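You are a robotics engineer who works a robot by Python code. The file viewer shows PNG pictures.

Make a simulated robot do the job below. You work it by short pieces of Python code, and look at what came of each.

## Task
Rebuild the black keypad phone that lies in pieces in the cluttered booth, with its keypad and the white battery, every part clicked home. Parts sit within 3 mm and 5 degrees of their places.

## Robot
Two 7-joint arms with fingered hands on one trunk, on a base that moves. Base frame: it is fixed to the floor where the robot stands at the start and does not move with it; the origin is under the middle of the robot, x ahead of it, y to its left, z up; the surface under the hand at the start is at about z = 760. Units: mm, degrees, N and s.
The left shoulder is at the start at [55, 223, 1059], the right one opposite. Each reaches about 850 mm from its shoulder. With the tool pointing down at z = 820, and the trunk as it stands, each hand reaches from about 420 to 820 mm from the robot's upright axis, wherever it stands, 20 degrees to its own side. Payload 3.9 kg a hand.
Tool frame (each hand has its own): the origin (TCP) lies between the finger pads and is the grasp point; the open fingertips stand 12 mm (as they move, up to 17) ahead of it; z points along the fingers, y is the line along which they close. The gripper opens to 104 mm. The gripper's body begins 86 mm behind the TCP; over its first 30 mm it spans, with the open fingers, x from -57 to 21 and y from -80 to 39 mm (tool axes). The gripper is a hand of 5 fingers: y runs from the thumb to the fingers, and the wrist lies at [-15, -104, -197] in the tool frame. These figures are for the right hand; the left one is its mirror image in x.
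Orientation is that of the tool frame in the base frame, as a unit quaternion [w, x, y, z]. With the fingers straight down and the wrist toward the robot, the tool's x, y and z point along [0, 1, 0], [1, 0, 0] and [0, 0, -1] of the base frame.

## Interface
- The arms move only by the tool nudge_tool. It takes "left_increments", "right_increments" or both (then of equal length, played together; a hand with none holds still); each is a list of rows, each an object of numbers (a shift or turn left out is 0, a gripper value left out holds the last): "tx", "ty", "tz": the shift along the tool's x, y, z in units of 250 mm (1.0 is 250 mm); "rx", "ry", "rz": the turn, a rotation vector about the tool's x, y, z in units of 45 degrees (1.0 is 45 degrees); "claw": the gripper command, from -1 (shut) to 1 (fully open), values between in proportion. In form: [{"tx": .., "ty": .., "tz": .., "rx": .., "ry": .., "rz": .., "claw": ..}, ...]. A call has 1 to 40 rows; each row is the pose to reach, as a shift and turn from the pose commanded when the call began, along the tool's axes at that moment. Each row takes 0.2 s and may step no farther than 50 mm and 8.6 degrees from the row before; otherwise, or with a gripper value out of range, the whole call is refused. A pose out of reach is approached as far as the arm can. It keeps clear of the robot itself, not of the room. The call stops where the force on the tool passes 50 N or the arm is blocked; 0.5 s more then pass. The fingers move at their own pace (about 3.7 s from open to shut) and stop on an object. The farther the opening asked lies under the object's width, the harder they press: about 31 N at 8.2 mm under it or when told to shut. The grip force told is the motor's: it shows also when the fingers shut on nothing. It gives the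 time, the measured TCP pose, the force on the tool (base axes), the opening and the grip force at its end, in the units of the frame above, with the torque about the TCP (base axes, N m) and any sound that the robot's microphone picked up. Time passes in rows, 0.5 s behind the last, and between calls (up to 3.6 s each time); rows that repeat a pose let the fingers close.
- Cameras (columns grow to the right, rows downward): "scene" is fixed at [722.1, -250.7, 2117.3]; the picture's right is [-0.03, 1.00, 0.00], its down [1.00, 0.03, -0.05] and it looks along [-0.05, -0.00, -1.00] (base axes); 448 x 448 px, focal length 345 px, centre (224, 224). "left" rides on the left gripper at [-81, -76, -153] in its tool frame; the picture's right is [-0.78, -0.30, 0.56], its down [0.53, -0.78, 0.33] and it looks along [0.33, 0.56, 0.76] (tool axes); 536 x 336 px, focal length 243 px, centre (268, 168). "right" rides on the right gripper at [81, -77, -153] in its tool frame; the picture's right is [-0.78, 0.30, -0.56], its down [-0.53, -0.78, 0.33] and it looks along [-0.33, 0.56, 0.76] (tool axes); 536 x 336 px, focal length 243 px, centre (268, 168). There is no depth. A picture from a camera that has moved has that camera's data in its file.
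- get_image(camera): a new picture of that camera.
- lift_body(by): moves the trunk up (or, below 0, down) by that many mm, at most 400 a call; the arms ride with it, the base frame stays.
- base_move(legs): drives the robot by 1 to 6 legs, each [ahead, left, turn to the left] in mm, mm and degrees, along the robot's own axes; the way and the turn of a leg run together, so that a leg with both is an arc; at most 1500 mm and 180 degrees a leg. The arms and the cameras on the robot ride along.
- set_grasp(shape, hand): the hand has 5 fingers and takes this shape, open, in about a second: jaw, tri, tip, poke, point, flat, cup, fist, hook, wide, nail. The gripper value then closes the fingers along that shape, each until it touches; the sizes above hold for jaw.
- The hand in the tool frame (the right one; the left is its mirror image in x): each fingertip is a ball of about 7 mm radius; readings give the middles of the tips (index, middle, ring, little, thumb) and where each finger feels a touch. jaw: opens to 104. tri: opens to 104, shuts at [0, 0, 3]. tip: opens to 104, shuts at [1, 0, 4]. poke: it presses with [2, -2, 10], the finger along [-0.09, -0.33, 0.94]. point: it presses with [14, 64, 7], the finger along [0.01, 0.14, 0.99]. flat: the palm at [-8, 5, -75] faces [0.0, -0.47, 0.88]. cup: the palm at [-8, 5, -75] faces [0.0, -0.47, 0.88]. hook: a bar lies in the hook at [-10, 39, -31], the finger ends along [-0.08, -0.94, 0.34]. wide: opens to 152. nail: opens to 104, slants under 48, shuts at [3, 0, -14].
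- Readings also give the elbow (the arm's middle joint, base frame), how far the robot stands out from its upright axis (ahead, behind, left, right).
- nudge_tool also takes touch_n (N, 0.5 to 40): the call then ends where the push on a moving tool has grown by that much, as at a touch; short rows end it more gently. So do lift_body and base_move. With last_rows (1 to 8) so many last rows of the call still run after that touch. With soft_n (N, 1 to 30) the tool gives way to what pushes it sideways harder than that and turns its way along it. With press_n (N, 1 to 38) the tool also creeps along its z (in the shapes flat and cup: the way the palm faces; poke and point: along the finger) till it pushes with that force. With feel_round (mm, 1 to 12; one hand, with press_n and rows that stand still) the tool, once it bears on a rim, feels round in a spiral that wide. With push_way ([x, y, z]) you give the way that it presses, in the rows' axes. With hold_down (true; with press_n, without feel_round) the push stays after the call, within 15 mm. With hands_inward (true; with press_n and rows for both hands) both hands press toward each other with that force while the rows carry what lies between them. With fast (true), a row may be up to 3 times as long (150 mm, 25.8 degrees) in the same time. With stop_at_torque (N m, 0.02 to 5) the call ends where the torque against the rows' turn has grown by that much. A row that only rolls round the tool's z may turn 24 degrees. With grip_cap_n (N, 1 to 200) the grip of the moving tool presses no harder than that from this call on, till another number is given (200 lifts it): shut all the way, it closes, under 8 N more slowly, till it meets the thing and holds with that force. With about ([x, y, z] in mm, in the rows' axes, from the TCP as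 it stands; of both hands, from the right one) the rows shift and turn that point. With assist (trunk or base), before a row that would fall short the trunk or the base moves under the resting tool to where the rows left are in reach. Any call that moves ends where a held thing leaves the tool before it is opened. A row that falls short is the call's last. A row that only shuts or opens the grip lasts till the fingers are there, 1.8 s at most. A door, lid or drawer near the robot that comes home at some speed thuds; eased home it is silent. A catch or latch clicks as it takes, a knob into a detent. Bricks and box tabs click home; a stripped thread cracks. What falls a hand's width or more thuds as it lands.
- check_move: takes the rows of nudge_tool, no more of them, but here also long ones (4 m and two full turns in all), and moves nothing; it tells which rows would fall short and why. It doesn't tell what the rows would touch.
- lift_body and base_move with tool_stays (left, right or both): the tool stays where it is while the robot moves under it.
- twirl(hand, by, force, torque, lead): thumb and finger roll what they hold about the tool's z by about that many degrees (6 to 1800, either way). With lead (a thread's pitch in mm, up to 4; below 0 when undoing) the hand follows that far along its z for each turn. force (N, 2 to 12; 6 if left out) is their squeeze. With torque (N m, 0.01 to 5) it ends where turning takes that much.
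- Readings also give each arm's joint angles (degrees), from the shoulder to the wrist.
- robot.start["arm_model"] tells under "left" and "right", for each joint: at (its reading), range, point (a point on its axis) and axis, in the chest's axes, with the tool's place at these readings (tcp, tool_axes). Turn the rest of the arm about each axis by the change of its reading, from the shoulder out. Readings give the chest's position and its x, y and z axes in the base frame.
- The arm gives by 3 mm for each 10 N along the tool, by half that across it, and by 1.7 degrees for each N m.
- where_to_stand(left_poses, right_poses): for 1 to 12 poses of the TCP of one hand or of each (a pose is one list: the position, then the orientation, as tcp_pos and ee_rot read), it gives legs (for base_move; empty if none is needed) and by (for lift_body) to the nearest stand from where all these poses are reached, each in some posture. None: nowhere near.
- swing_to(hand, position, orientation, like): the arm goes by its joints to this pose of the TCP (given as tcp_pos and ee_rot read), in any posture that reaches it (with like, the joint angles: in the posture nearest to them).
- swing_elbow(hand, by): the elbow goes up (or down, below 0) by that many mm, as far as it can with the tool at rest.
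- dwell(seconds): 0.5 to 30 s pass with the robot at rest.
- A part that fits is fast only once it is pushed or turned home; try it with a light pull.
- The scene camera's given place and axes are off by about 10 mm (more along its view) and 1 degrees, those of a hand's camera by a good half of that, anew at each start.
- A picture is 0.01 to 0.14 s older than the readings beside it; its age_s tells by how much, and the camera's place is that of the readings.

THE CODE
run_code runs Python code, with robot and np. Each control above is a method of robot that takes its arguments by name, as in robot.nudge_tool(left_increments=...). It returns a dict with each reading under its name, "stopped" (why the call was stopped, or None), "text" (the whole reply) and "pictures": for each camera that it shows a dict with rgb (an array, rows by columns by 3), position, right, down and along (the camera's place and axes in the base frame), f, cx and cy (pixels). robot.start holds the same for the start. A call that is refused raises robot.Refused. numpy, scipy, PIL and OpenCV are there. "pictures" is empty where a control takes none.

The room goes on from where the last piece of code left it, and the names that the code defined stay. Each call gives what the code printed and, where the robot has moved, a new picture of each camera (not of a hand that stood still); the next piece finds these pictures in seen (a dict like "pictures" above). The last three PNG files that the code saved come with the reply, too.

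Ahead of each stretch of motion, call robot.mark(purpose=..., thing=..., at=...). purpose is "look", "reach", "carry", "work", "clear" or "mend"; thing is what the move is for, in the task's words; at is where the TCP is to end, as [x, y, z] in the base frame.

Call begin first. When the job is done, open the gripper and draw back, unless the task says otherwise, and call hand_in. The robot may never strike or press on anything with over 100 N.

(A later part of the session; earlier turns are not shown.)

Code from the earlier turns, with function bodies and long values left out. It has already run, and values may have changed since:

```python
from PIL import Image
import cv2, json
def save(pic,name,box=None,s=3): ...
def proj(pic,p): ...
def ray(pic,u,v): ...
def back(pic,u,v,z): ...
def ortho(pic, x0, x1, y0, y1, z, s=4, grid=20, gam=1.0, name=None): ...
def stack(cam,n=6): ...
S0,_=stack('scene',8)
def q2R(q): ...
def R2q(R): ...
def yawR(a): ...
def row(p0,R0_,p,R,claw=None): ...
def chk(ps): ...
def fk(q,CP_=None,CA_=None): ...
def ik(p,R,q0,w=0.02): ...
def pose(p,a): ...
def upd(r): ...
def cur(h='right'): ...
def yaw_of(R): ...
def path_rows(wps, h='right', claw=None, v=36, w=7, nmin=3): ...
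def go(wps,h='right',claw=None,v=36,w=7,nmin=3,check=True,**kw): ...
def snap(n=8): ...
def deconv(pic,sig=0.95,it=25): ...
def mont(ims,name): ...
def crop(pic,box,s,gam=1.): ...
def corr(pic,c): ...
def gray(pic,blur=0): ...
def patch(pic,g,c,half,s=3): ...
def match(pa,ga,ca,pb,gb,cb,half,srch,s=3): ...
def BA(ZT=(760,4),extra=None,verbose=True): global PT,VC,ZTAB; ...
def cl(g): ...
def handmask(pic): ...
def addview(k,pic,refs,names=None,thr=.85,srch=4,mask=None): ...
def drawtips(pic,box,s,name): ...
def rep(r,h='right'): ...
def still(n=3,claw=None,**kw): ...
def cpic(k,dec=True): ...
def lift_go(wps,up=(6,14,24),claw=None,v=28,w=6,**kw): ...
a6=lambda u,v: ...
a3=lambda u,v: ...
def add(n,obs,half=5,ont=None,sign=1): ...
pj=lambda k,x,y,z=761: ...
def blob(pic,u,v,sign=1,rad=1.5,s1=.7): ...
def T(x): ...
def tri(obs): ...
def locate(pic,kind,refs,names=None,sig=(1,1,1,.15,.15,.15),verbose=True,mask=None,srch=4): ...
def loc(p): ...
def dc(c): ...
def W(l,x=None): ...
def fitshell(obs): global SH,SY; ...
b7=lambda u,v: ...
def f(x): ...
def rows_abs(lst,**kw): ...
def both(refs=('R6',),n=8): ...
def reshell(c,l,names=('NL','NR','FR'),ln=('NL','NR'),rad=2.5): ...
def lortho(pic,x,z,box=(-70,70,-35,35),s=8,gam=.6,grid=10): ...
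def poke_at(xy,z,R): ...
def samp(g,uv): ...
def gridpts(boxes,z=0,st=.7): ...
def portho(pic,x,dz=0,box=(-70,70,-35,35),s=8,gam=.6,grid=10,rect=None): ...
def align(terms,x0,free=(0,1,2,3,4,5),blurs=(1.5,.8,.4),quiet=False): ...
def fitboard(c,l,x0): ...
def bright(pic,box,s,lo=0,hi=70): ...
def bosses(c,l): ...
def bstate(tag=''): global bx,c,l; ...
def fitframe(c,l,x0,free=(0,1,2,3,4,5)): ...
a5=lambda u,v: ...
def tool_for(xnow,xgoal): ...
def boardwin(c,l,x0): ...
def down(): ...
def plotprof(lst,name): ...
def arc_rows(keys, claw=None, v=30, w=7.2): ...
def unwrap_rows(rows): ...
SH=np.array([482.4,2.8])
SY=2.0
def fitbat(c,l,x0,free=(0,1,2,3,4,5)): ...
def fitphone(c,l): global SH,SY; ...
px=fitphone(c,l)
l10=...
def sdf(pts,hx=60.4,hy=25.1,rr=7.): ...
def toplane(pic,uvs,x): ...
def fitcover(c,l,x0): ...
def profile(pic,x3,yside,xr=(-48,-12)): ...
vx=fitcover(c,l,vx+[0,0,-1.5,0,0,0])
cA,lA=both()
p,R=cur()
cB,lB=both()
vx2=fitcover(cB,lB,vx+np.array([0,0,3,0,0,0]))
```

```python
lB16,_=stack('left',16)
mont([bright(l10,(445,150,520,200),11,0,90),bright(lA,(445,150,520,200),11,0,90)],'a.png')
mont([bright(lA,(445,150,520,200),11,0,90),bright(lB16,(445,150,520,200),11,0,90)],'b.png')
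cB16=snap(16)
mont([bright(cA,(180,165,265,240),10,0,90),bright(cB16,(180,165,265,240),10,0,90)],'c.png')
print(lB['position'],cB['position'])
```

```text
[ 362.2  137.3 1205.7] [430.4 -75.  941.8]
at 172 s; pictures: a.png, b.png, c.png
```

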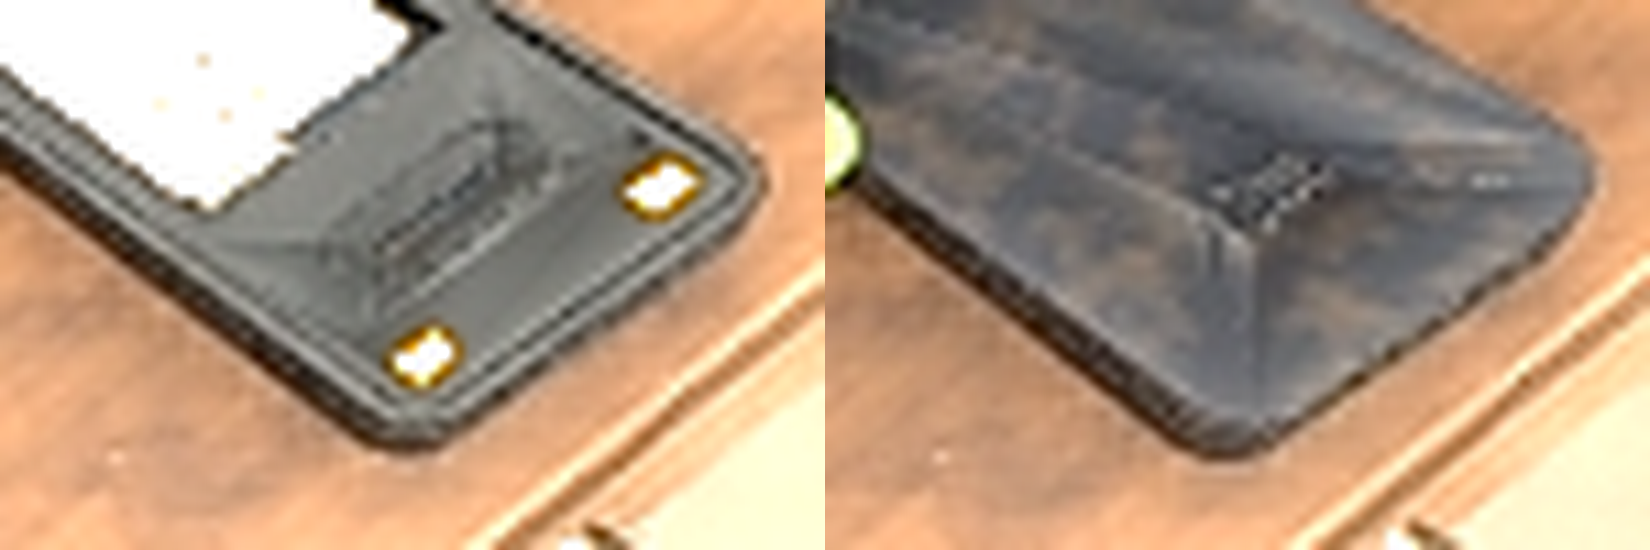

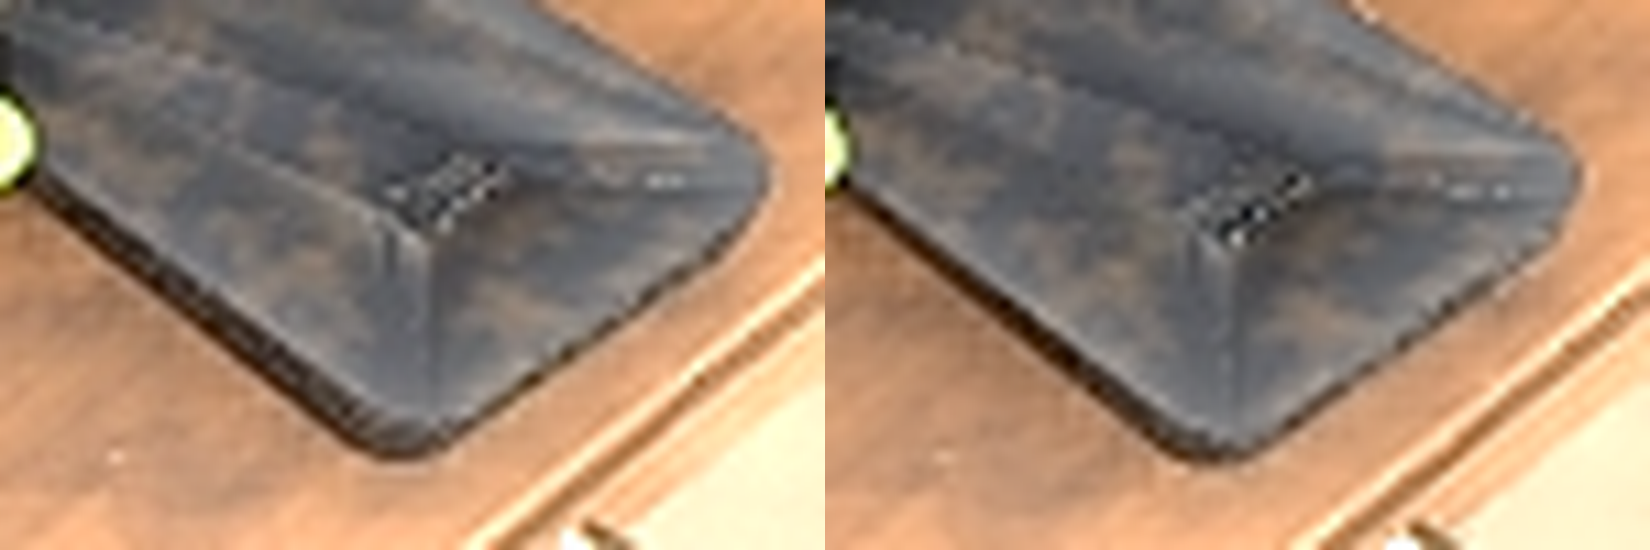

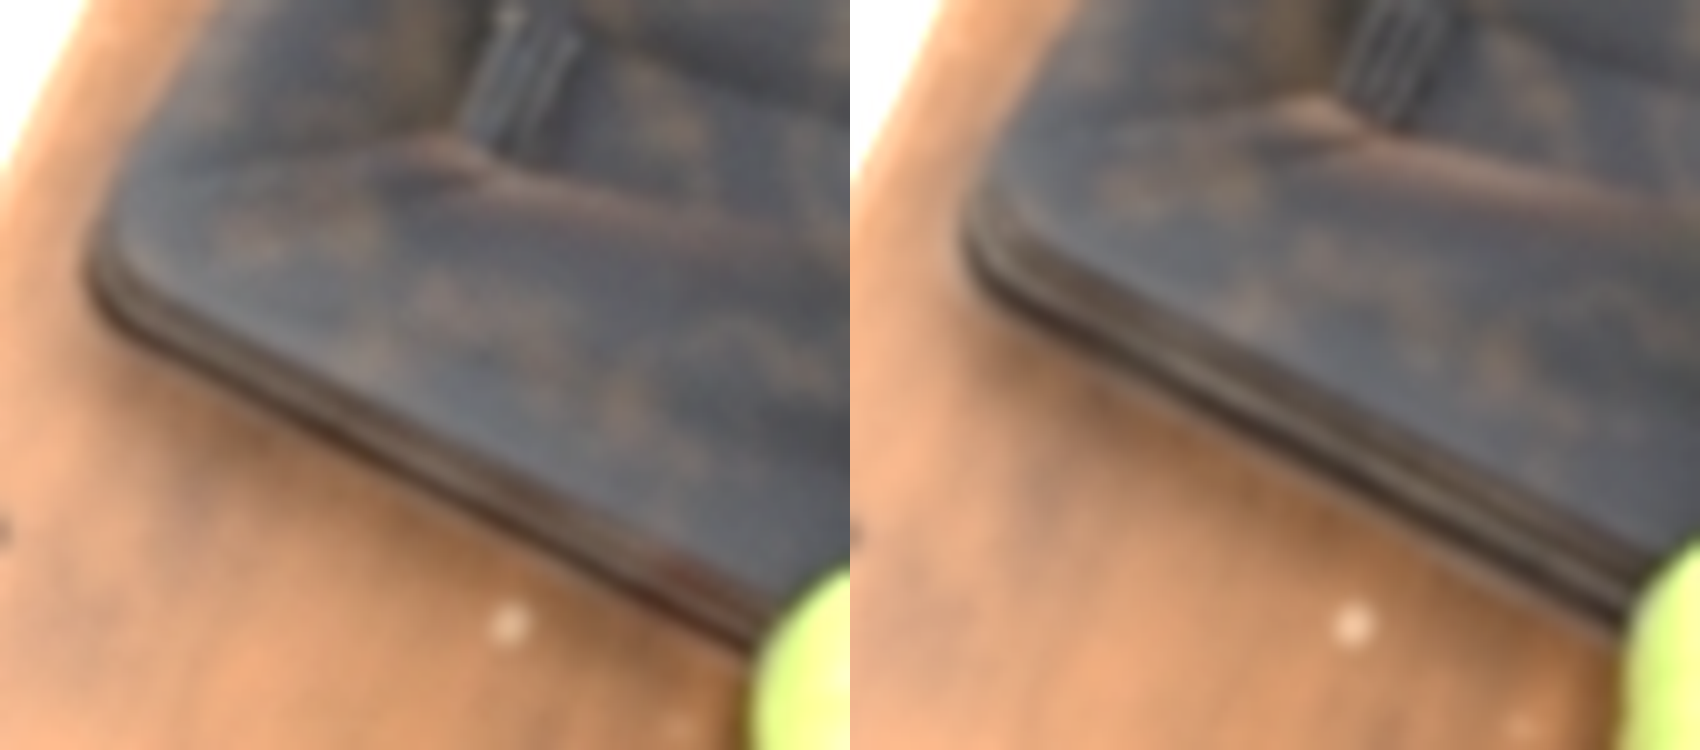

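```python
p,R=cur()
robot.mark(purpose='work',thing='back cover (light pull to check it is clicked home)',at=[float(p[0]),float(p[1]),float(p[2]+5)])
r=rows_abs([(p+[0,0,dz],None,None) for dz in (1.2,2.5,3.8,5)])
cC,lC=both()
mont([bright(lB,(415,110,535,205),7,0,130),bright(lC,(415,110,535,205),7,0,130)],'a.png')
mont([bright(cB,(170,120,330,280),5,0,130),bright(cC,(170,120,330,280),5,0,130)],'b.png')
vx3=fitcover(cC,lC,vx2+np.array([0,0,4,0,0,0]))
print(vx3)
```

```text
t 173.2 | p [482.5   3.9 777.8] yaw 93.1 z [-8.8 -3.8] F [-0.2, 0.2, -0.4] gap 46.2 grip 9.2 tips [1.5, 30.9, -11.6] [2.9, -28.6, -15.2]
    right_touch: [[-2.1, 27.9, -5.7], -, -, -, [-1.5, -23.4, -7.1]]
R ['card', 'sq0', 'sq1', 'sq2', 'sq6'] shift [-0.2 -0.4] rms 0.07
L ['sq1', 'sq3'] shift [-0.2 -0.5] rms 0.06
pose [482.34   7.5  784.47  -3.77  -1.8    2.33] ncc [0.89 0.88 0.76 0.98 0.91 0.73 0.87 0.89 0.88]
centre [-0.8  1.8] near [-60.8   1.9] far [59.1  1.7] z near/far 782.6 786.4
[482.3   7.5 784.5  -3.8  -1.8   2.3]
at 173 s; pictures: scene, right, a.png, b.png
```

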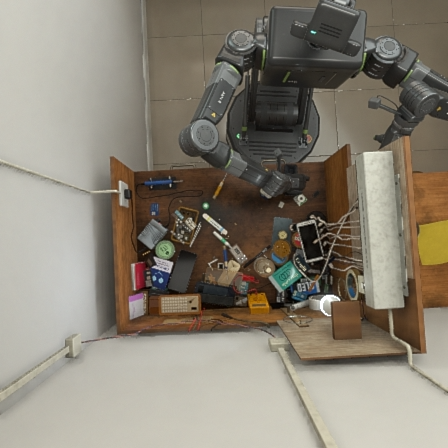

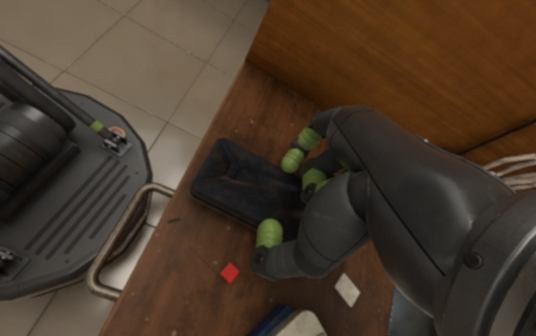

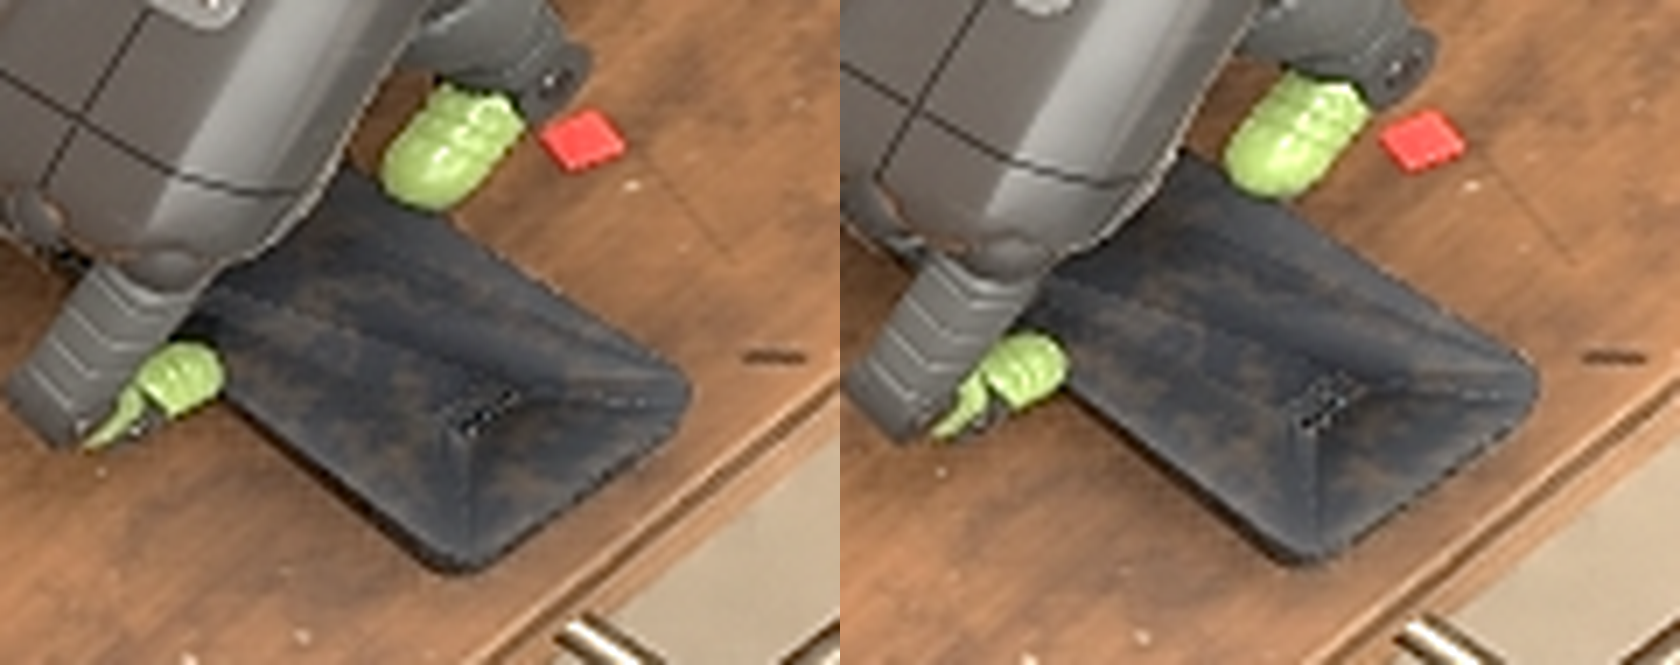

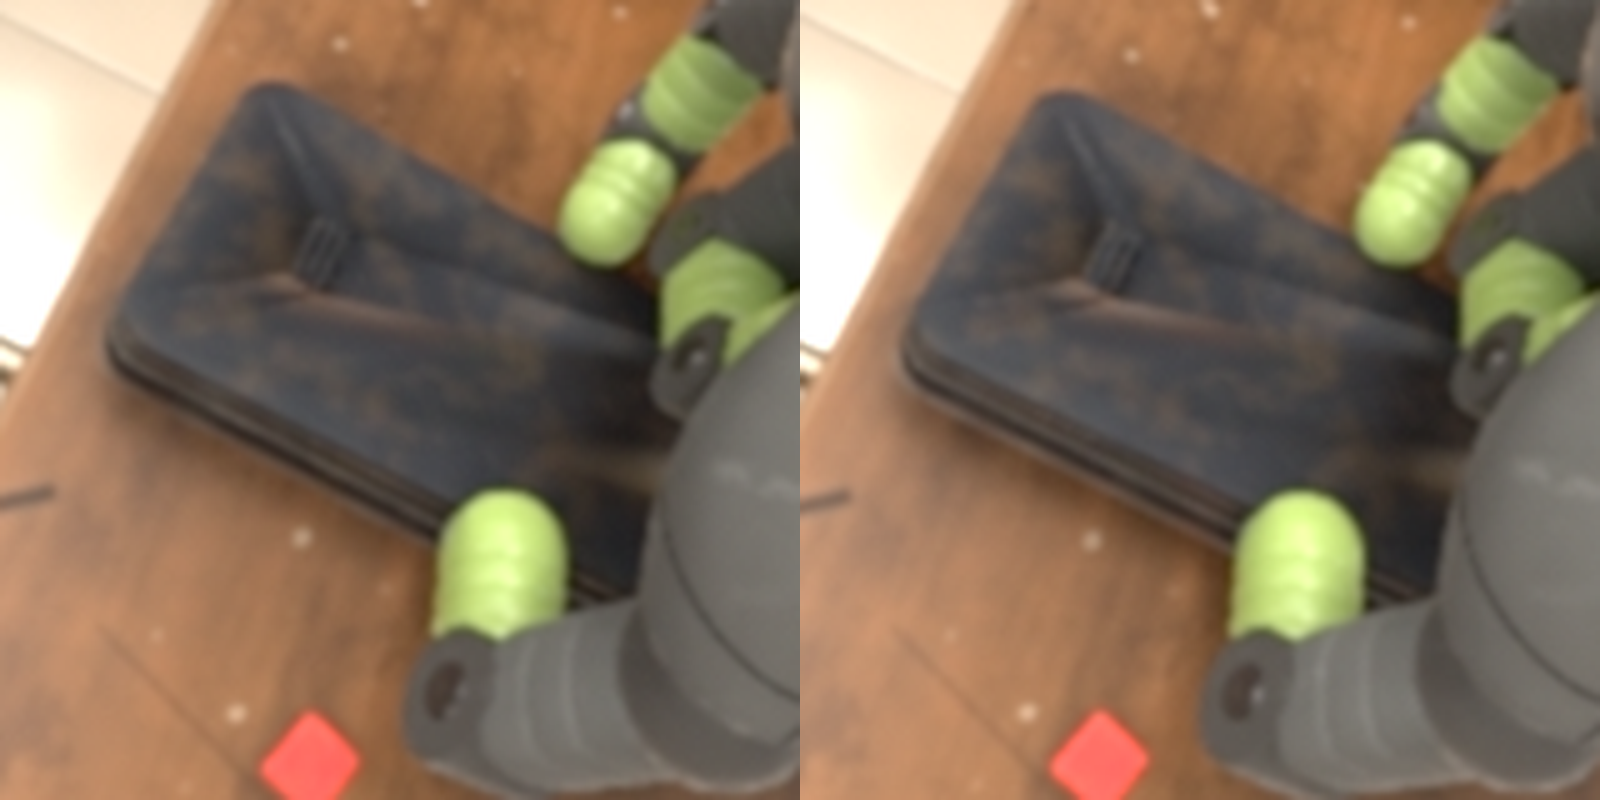

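```python
p,R=cur()
robot.mark(purpose='carry',thing='rebuilt phone (set down after the pull check)',at=[483,2,772])
r=rows_abs([(p+[0.1*i,-0.35*min(i,4),-dz],None,None) for i,dz in enumerate((1.3,2.6,3.9,5,6,7),1)],touch_n=3.5)
cD,lD=both()
mont([bright(lC,(415,110,535,205),7,0,130),bright(lD,(415,110,535,205),7,0,130)],'a.png')
vx4=fitcover(cD,lD,vx2+np.array([0,-2,-1,2,0,0]))
print(vx4)
```

```text
t 174.7 | p [481.9   3.9 773.3] yaw 93.0 z [-8.8 -3.6] F [0.8, -0.6, 2.3] gap 46.0 grip 9.0 tips [1.1, 30.1, -12.5] [1.7, -28.9, -14.5]
    right_touch: [[-2.2, 28.6, -7.3], -, -, -, [-1.9, -22.6, -6.9]]
R ['card', 'sq0', 'sq1', 'sq2', 'sq3', 'sq6'] shift [-0.1  1.1] rms 0.06
L ['sq1', 'sq3'] shift [-0.2 -0.5] rms 0.04
pose [482.7    6.05 779.82  -2.52  -0.1    2.19] ncc [0.84 0.88 0.68 0.98 0.91 0.8  0.85 0.9  0.86]
centre [-0.5  0.3] near [-60.5   0.6] far [59.5  0.1] z near/far 779.7 779.9
[482.7   6.  779.8  -2.5  -0.1   2.2]
at 175 s; pictures: scene, right, a.png
```

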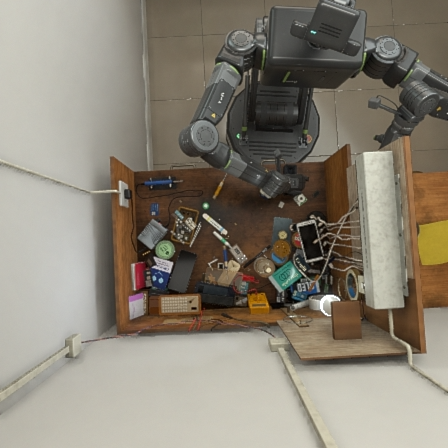

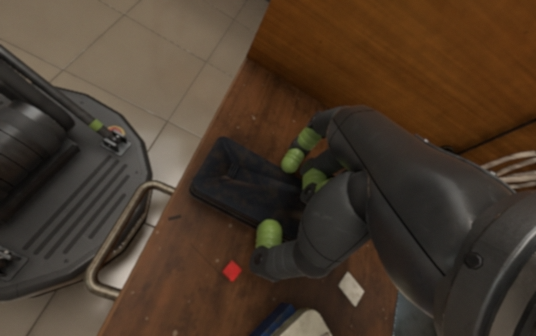

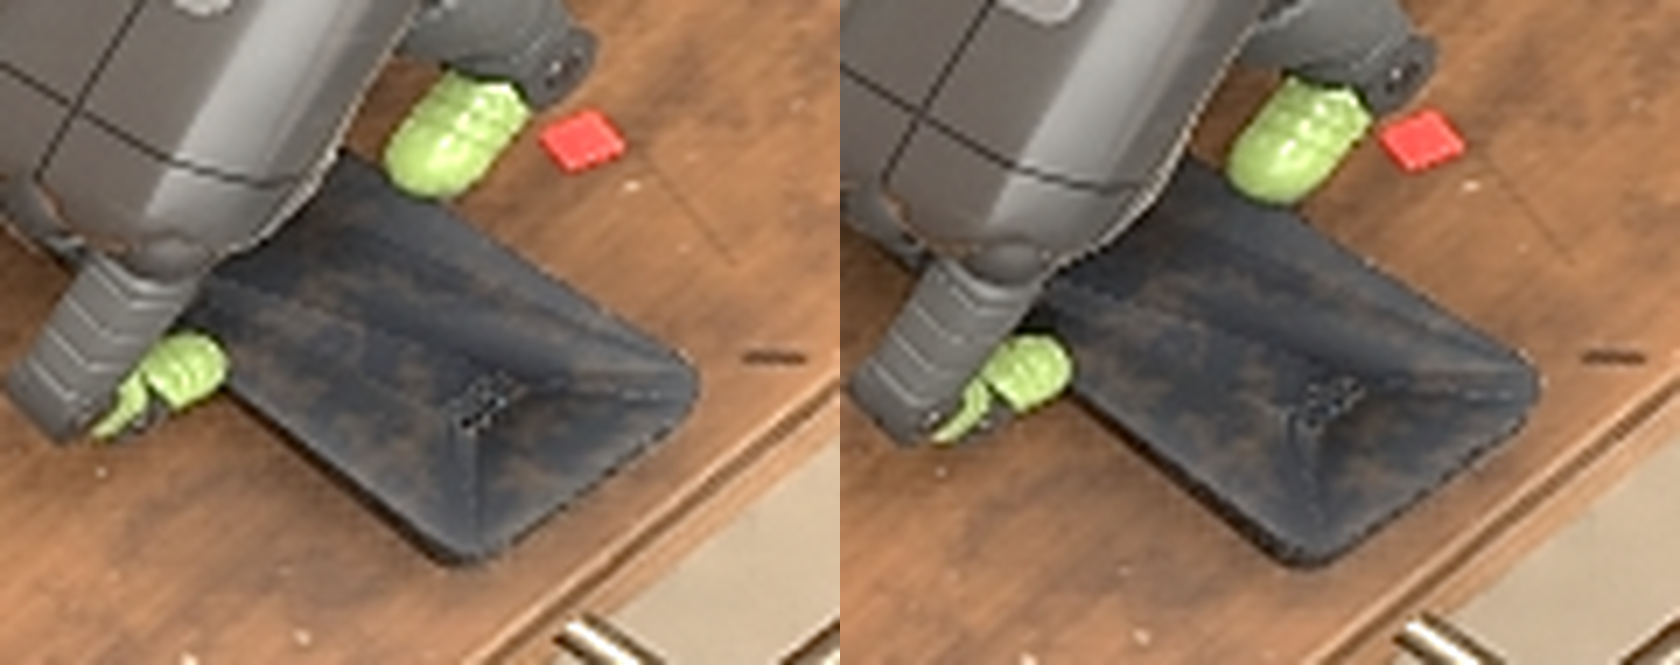

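```python
from scipy.spatial.transform import Rotation as Rot_
p,R=cur()
piv=np.array([482.7,31,760.])
lst=[]
for a in (1.2,2.4,3.5,4.5):
    Q=Rot_.from_rotvec(np.radians([a,0,0])).as_matrix()
    lst.append((piv+Q@(p-piv)+[0,0,-0.1*a],Q@R,None))
print(lst[-1][0])
robot.mark(purpose='carry',thing='rebuilt phone (lay it flat)',at=[float(v) for v in lst[-1][0]])
r=rows_abs(lst)
cE,lE=both()
vx5=fitcover(cE,lE,vx4+np.array([0,-1,-2,4,0,0]))
```

```text
[481.9   2.9 770.7]
t 175.9 | p [483.4   1.3 770.8] yaw 92.9 z [-8.8  0.6] F [-1.1, 0.3, 5.5] gap 45.9 grip 9.6 tips [1.1, 30.1, -12.5] [0.5, -28.9, -15.3]
    right_touch: [[-1.9, 27.1, -6.0], -, -, -, [-2.5, -24.4, -7.5]]
R ['card', 'sq0', 'sq1', 'sq2', 'sq3', 'sq6'] shift [-0.3  0.3] rms 0.07
L ['wick', 'sq1', 'sq3'] shift [-0.9 -0.6] rms 0.27
pose [482.77   3.93 777.93   2.45  -0.09   2.54] ncc [0.91 0.89 0.71 0.98 0.93 0.82 0.84 0.89 0.86]
centre [-0.5 -1.8] near [-60.5  -1.9] far [59.5 -1.7] z near/far 777.8 778.0
at 176 s; pictures: scene, right
```

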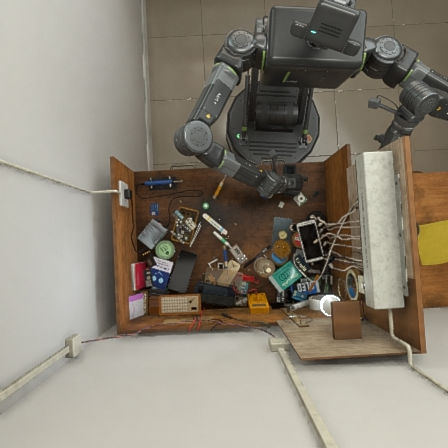

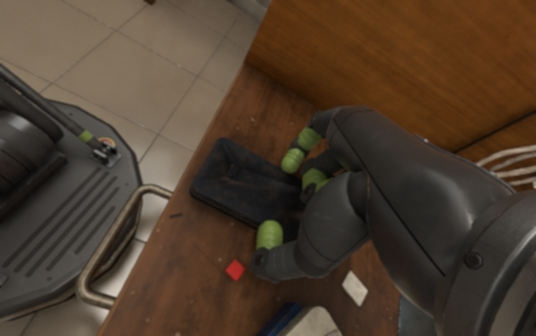

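```python
robot.mark(purpose='clear',thing='rebuilt phone',at=[505,-150,890])
r=still(1,claw=cl(60))
print(r['right_touch'] if 'right_touch' in r else None)
p,R=cur()
```

```text
t 177.8 | p [483.2   0.8 770.8] yaw 93.0 z [-8.8  0.6] F [0.1, 0.1, -0.1] gap 60.2 grip 0.1 tips [0.3, 36.5, -5.2] [0.1, -38.1, -6.2]
    left_mean force: [0.08, 0.04, -0.02]
    right_mean force: [0.02, 0.28, 0.48]
None
at 178 s; pictures: scene, right
```

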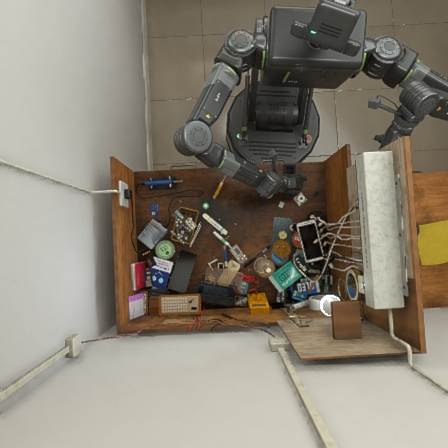

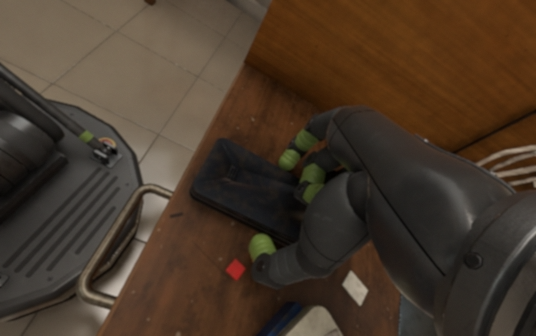

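```python
p,R=cur()
robot.mark(purpose='clear',thing='rebuilt phone',at=[525,-160,880])
r=lift_go([(np.array([490,-25,840.]),R),(np.array([525,-160,880.]),R)],up=(4,11,22))
lF,_=stack('left',16); cF=snap(16); sF,_=stack('scene',12)
Image.fromarray(lF['rgb']).resize((1072,672),Image.LANCZOS).save('a.png')
mont([bright(l10,(380,90,535,205),5,0,130),bright(lF,(380,90,535,205),5,0,130)],'b.png')
Image.fromarray(cF['rgb']).resize((1072,672),Image.LANCZOS).save('c.png')
```

```text
t 181.7 | p [ 525.3 -159.6  877.1] yaw 93.0 z [-8.8  0.7] F [-0.3, -0.5, -0.1] gap 60.2 grip 0.0 tips [0.3, 36.5, -5.2] [0.1, -38.1, -6.2]
at 182 s; pictures: scene, right, a.png, b.png, c.png
```

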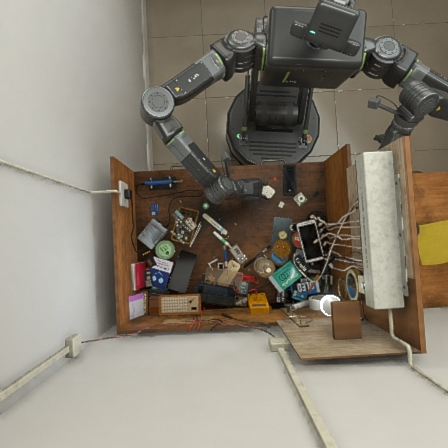

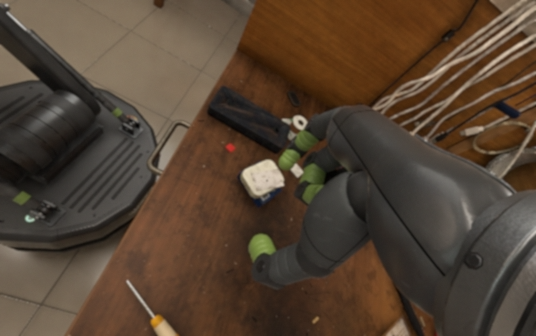

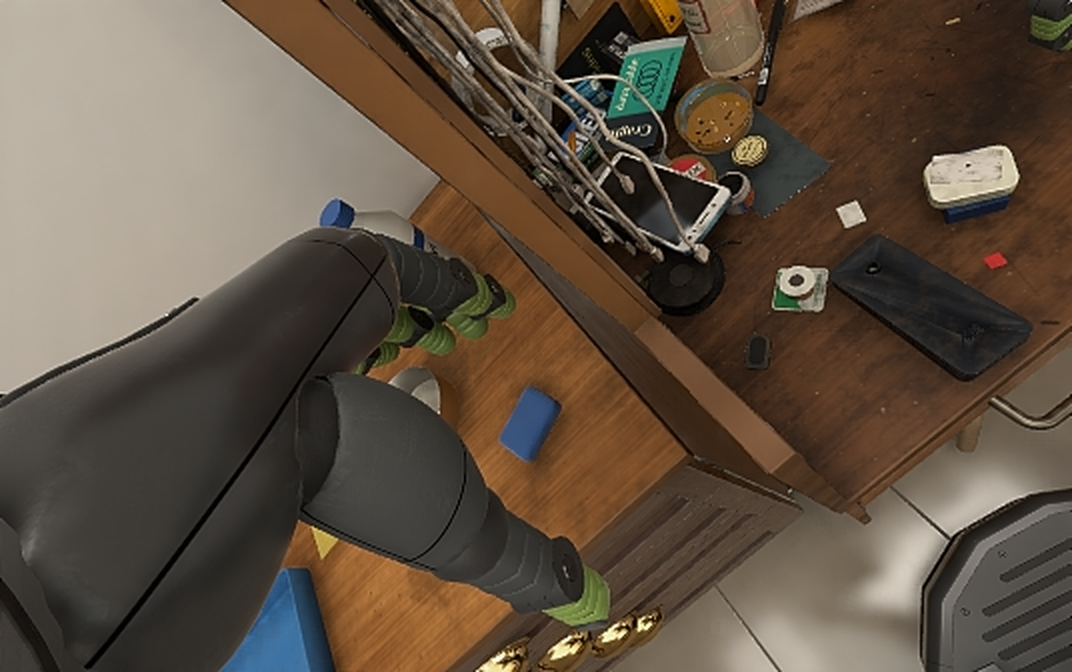

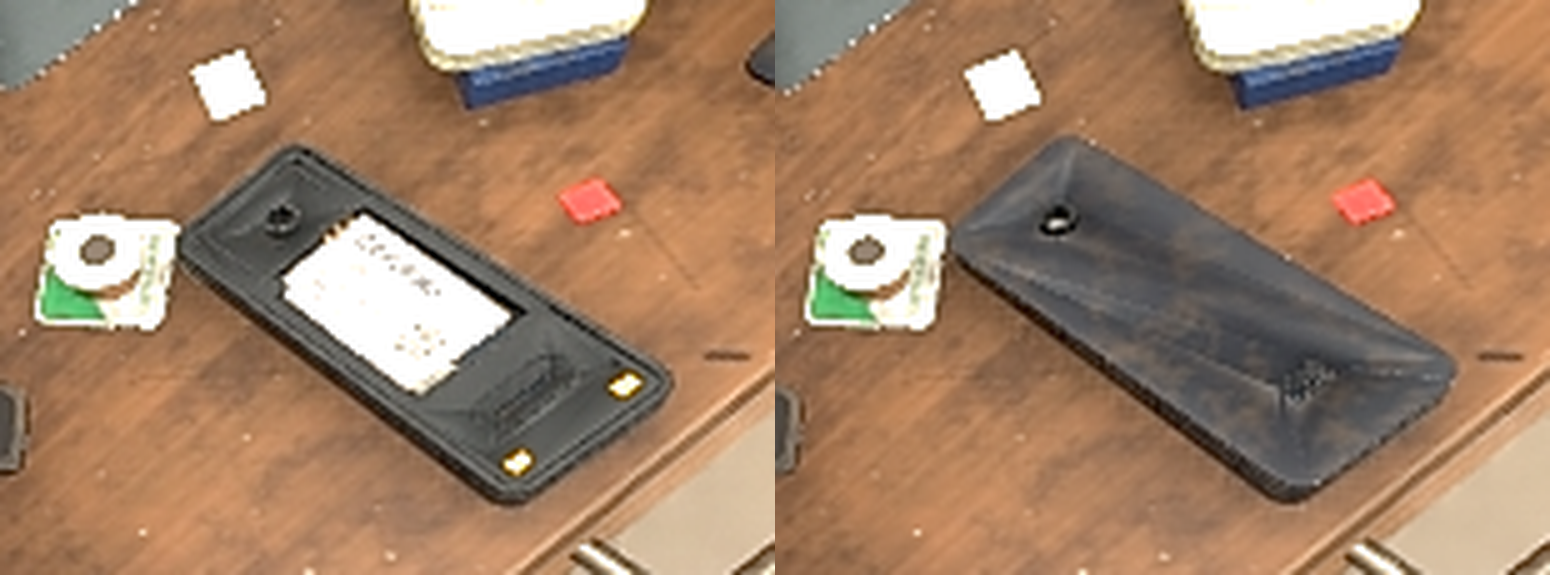

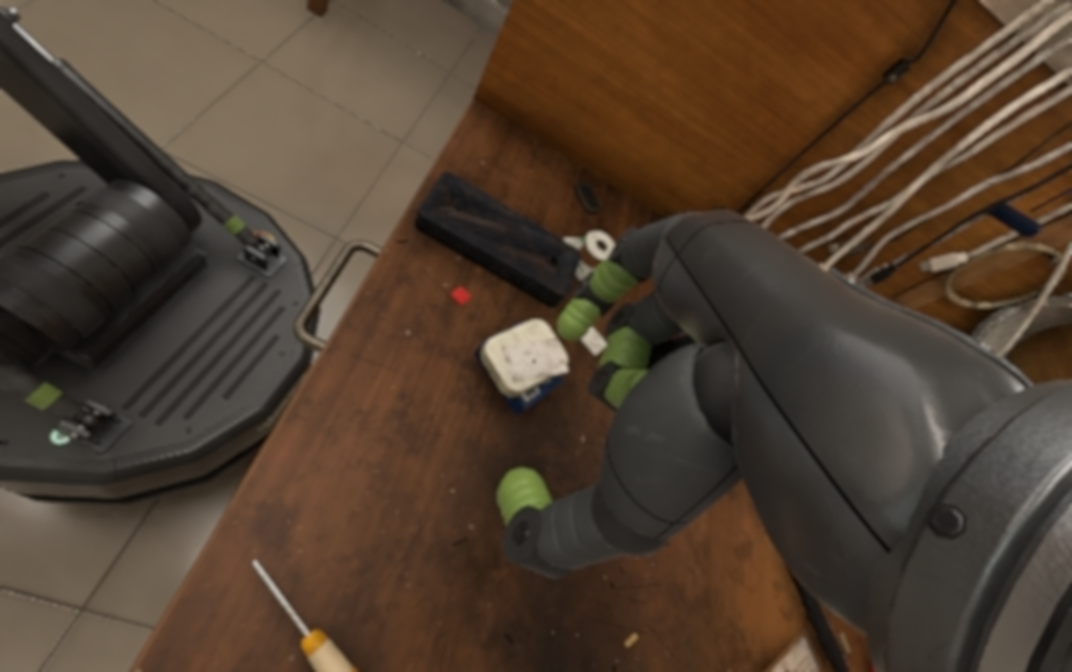

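```python
bright(cF,(195,75,305,165),12,0,80).save('a.png')
def sc(p): return Image.fromarray(p['rgb']).crop((105,140,385,340)).resize((840,600),Image.LANCZOS)
mont([sc(S0),sc(sF)],'b.png')
a=S0['rgb'].astype(np.float32); b=sF['rgb'].astype(np.float32)
g=np.median(a.reshape(-1,3)/np.maximum(b.reshape(-1,3),1),0)
d=np.abs(cv2.GaussianBlur(a-b*g,(0,0),0.7)).max(2)
Image.fromarray(np.clip(d*5,0,255).astype(np.uint8)).crop((105,140,448,370)).resize((1372,920),Image.NEAREST).save('c.png')
```

```text
at 182 s; pictures: a.png, b.png, c.png
```

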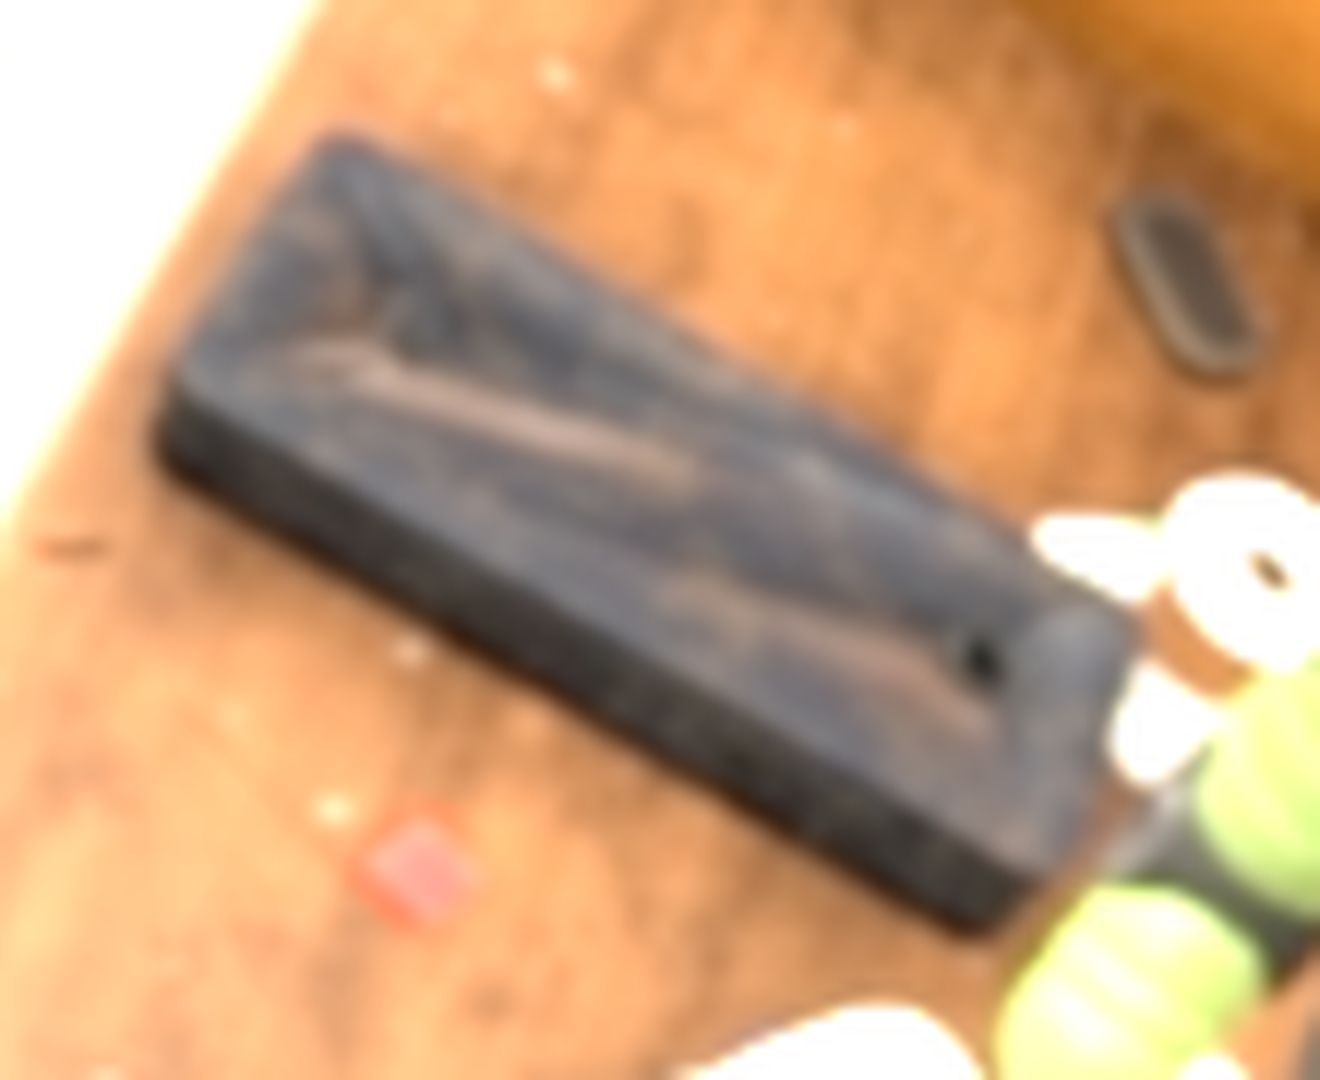

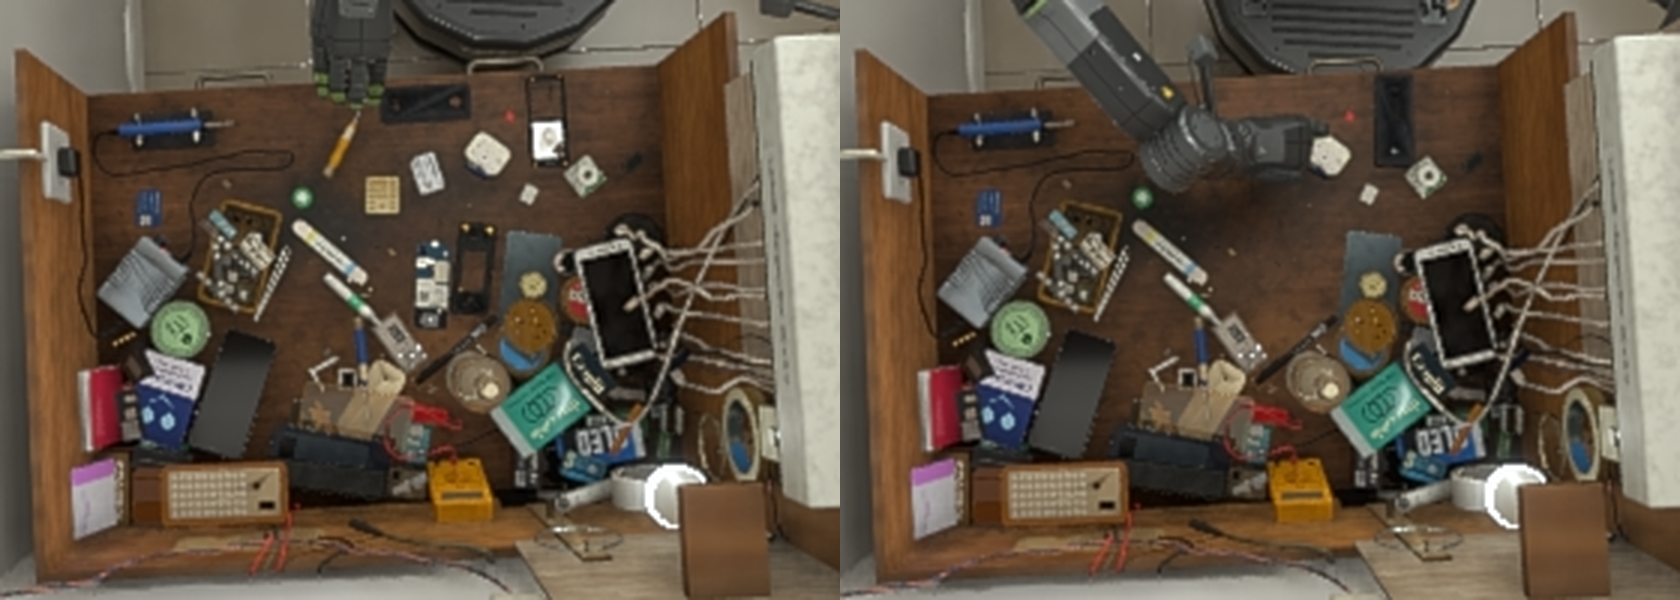

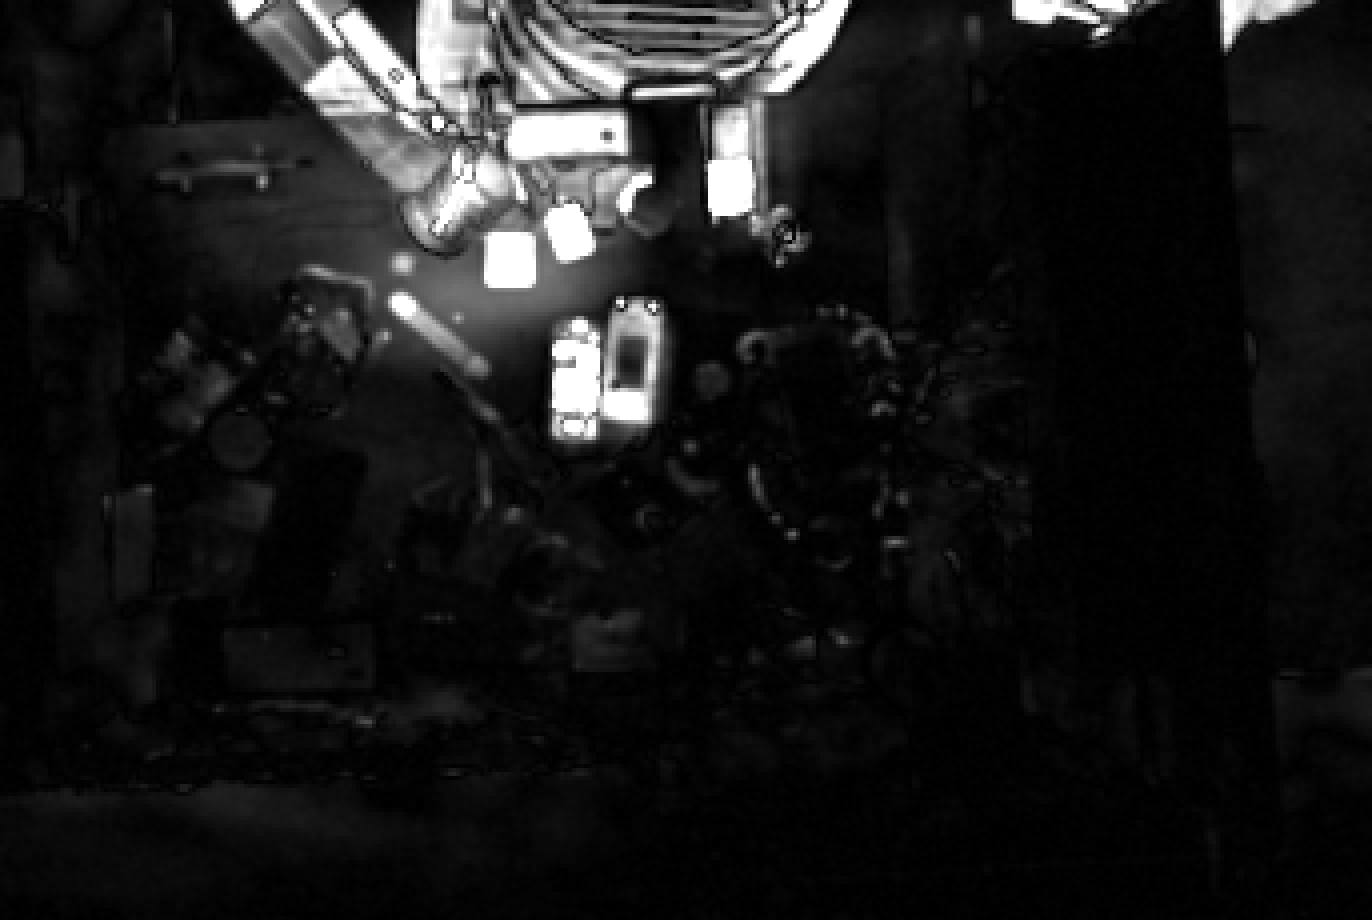

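Request:
hand_in()

```text
Handed in.
```

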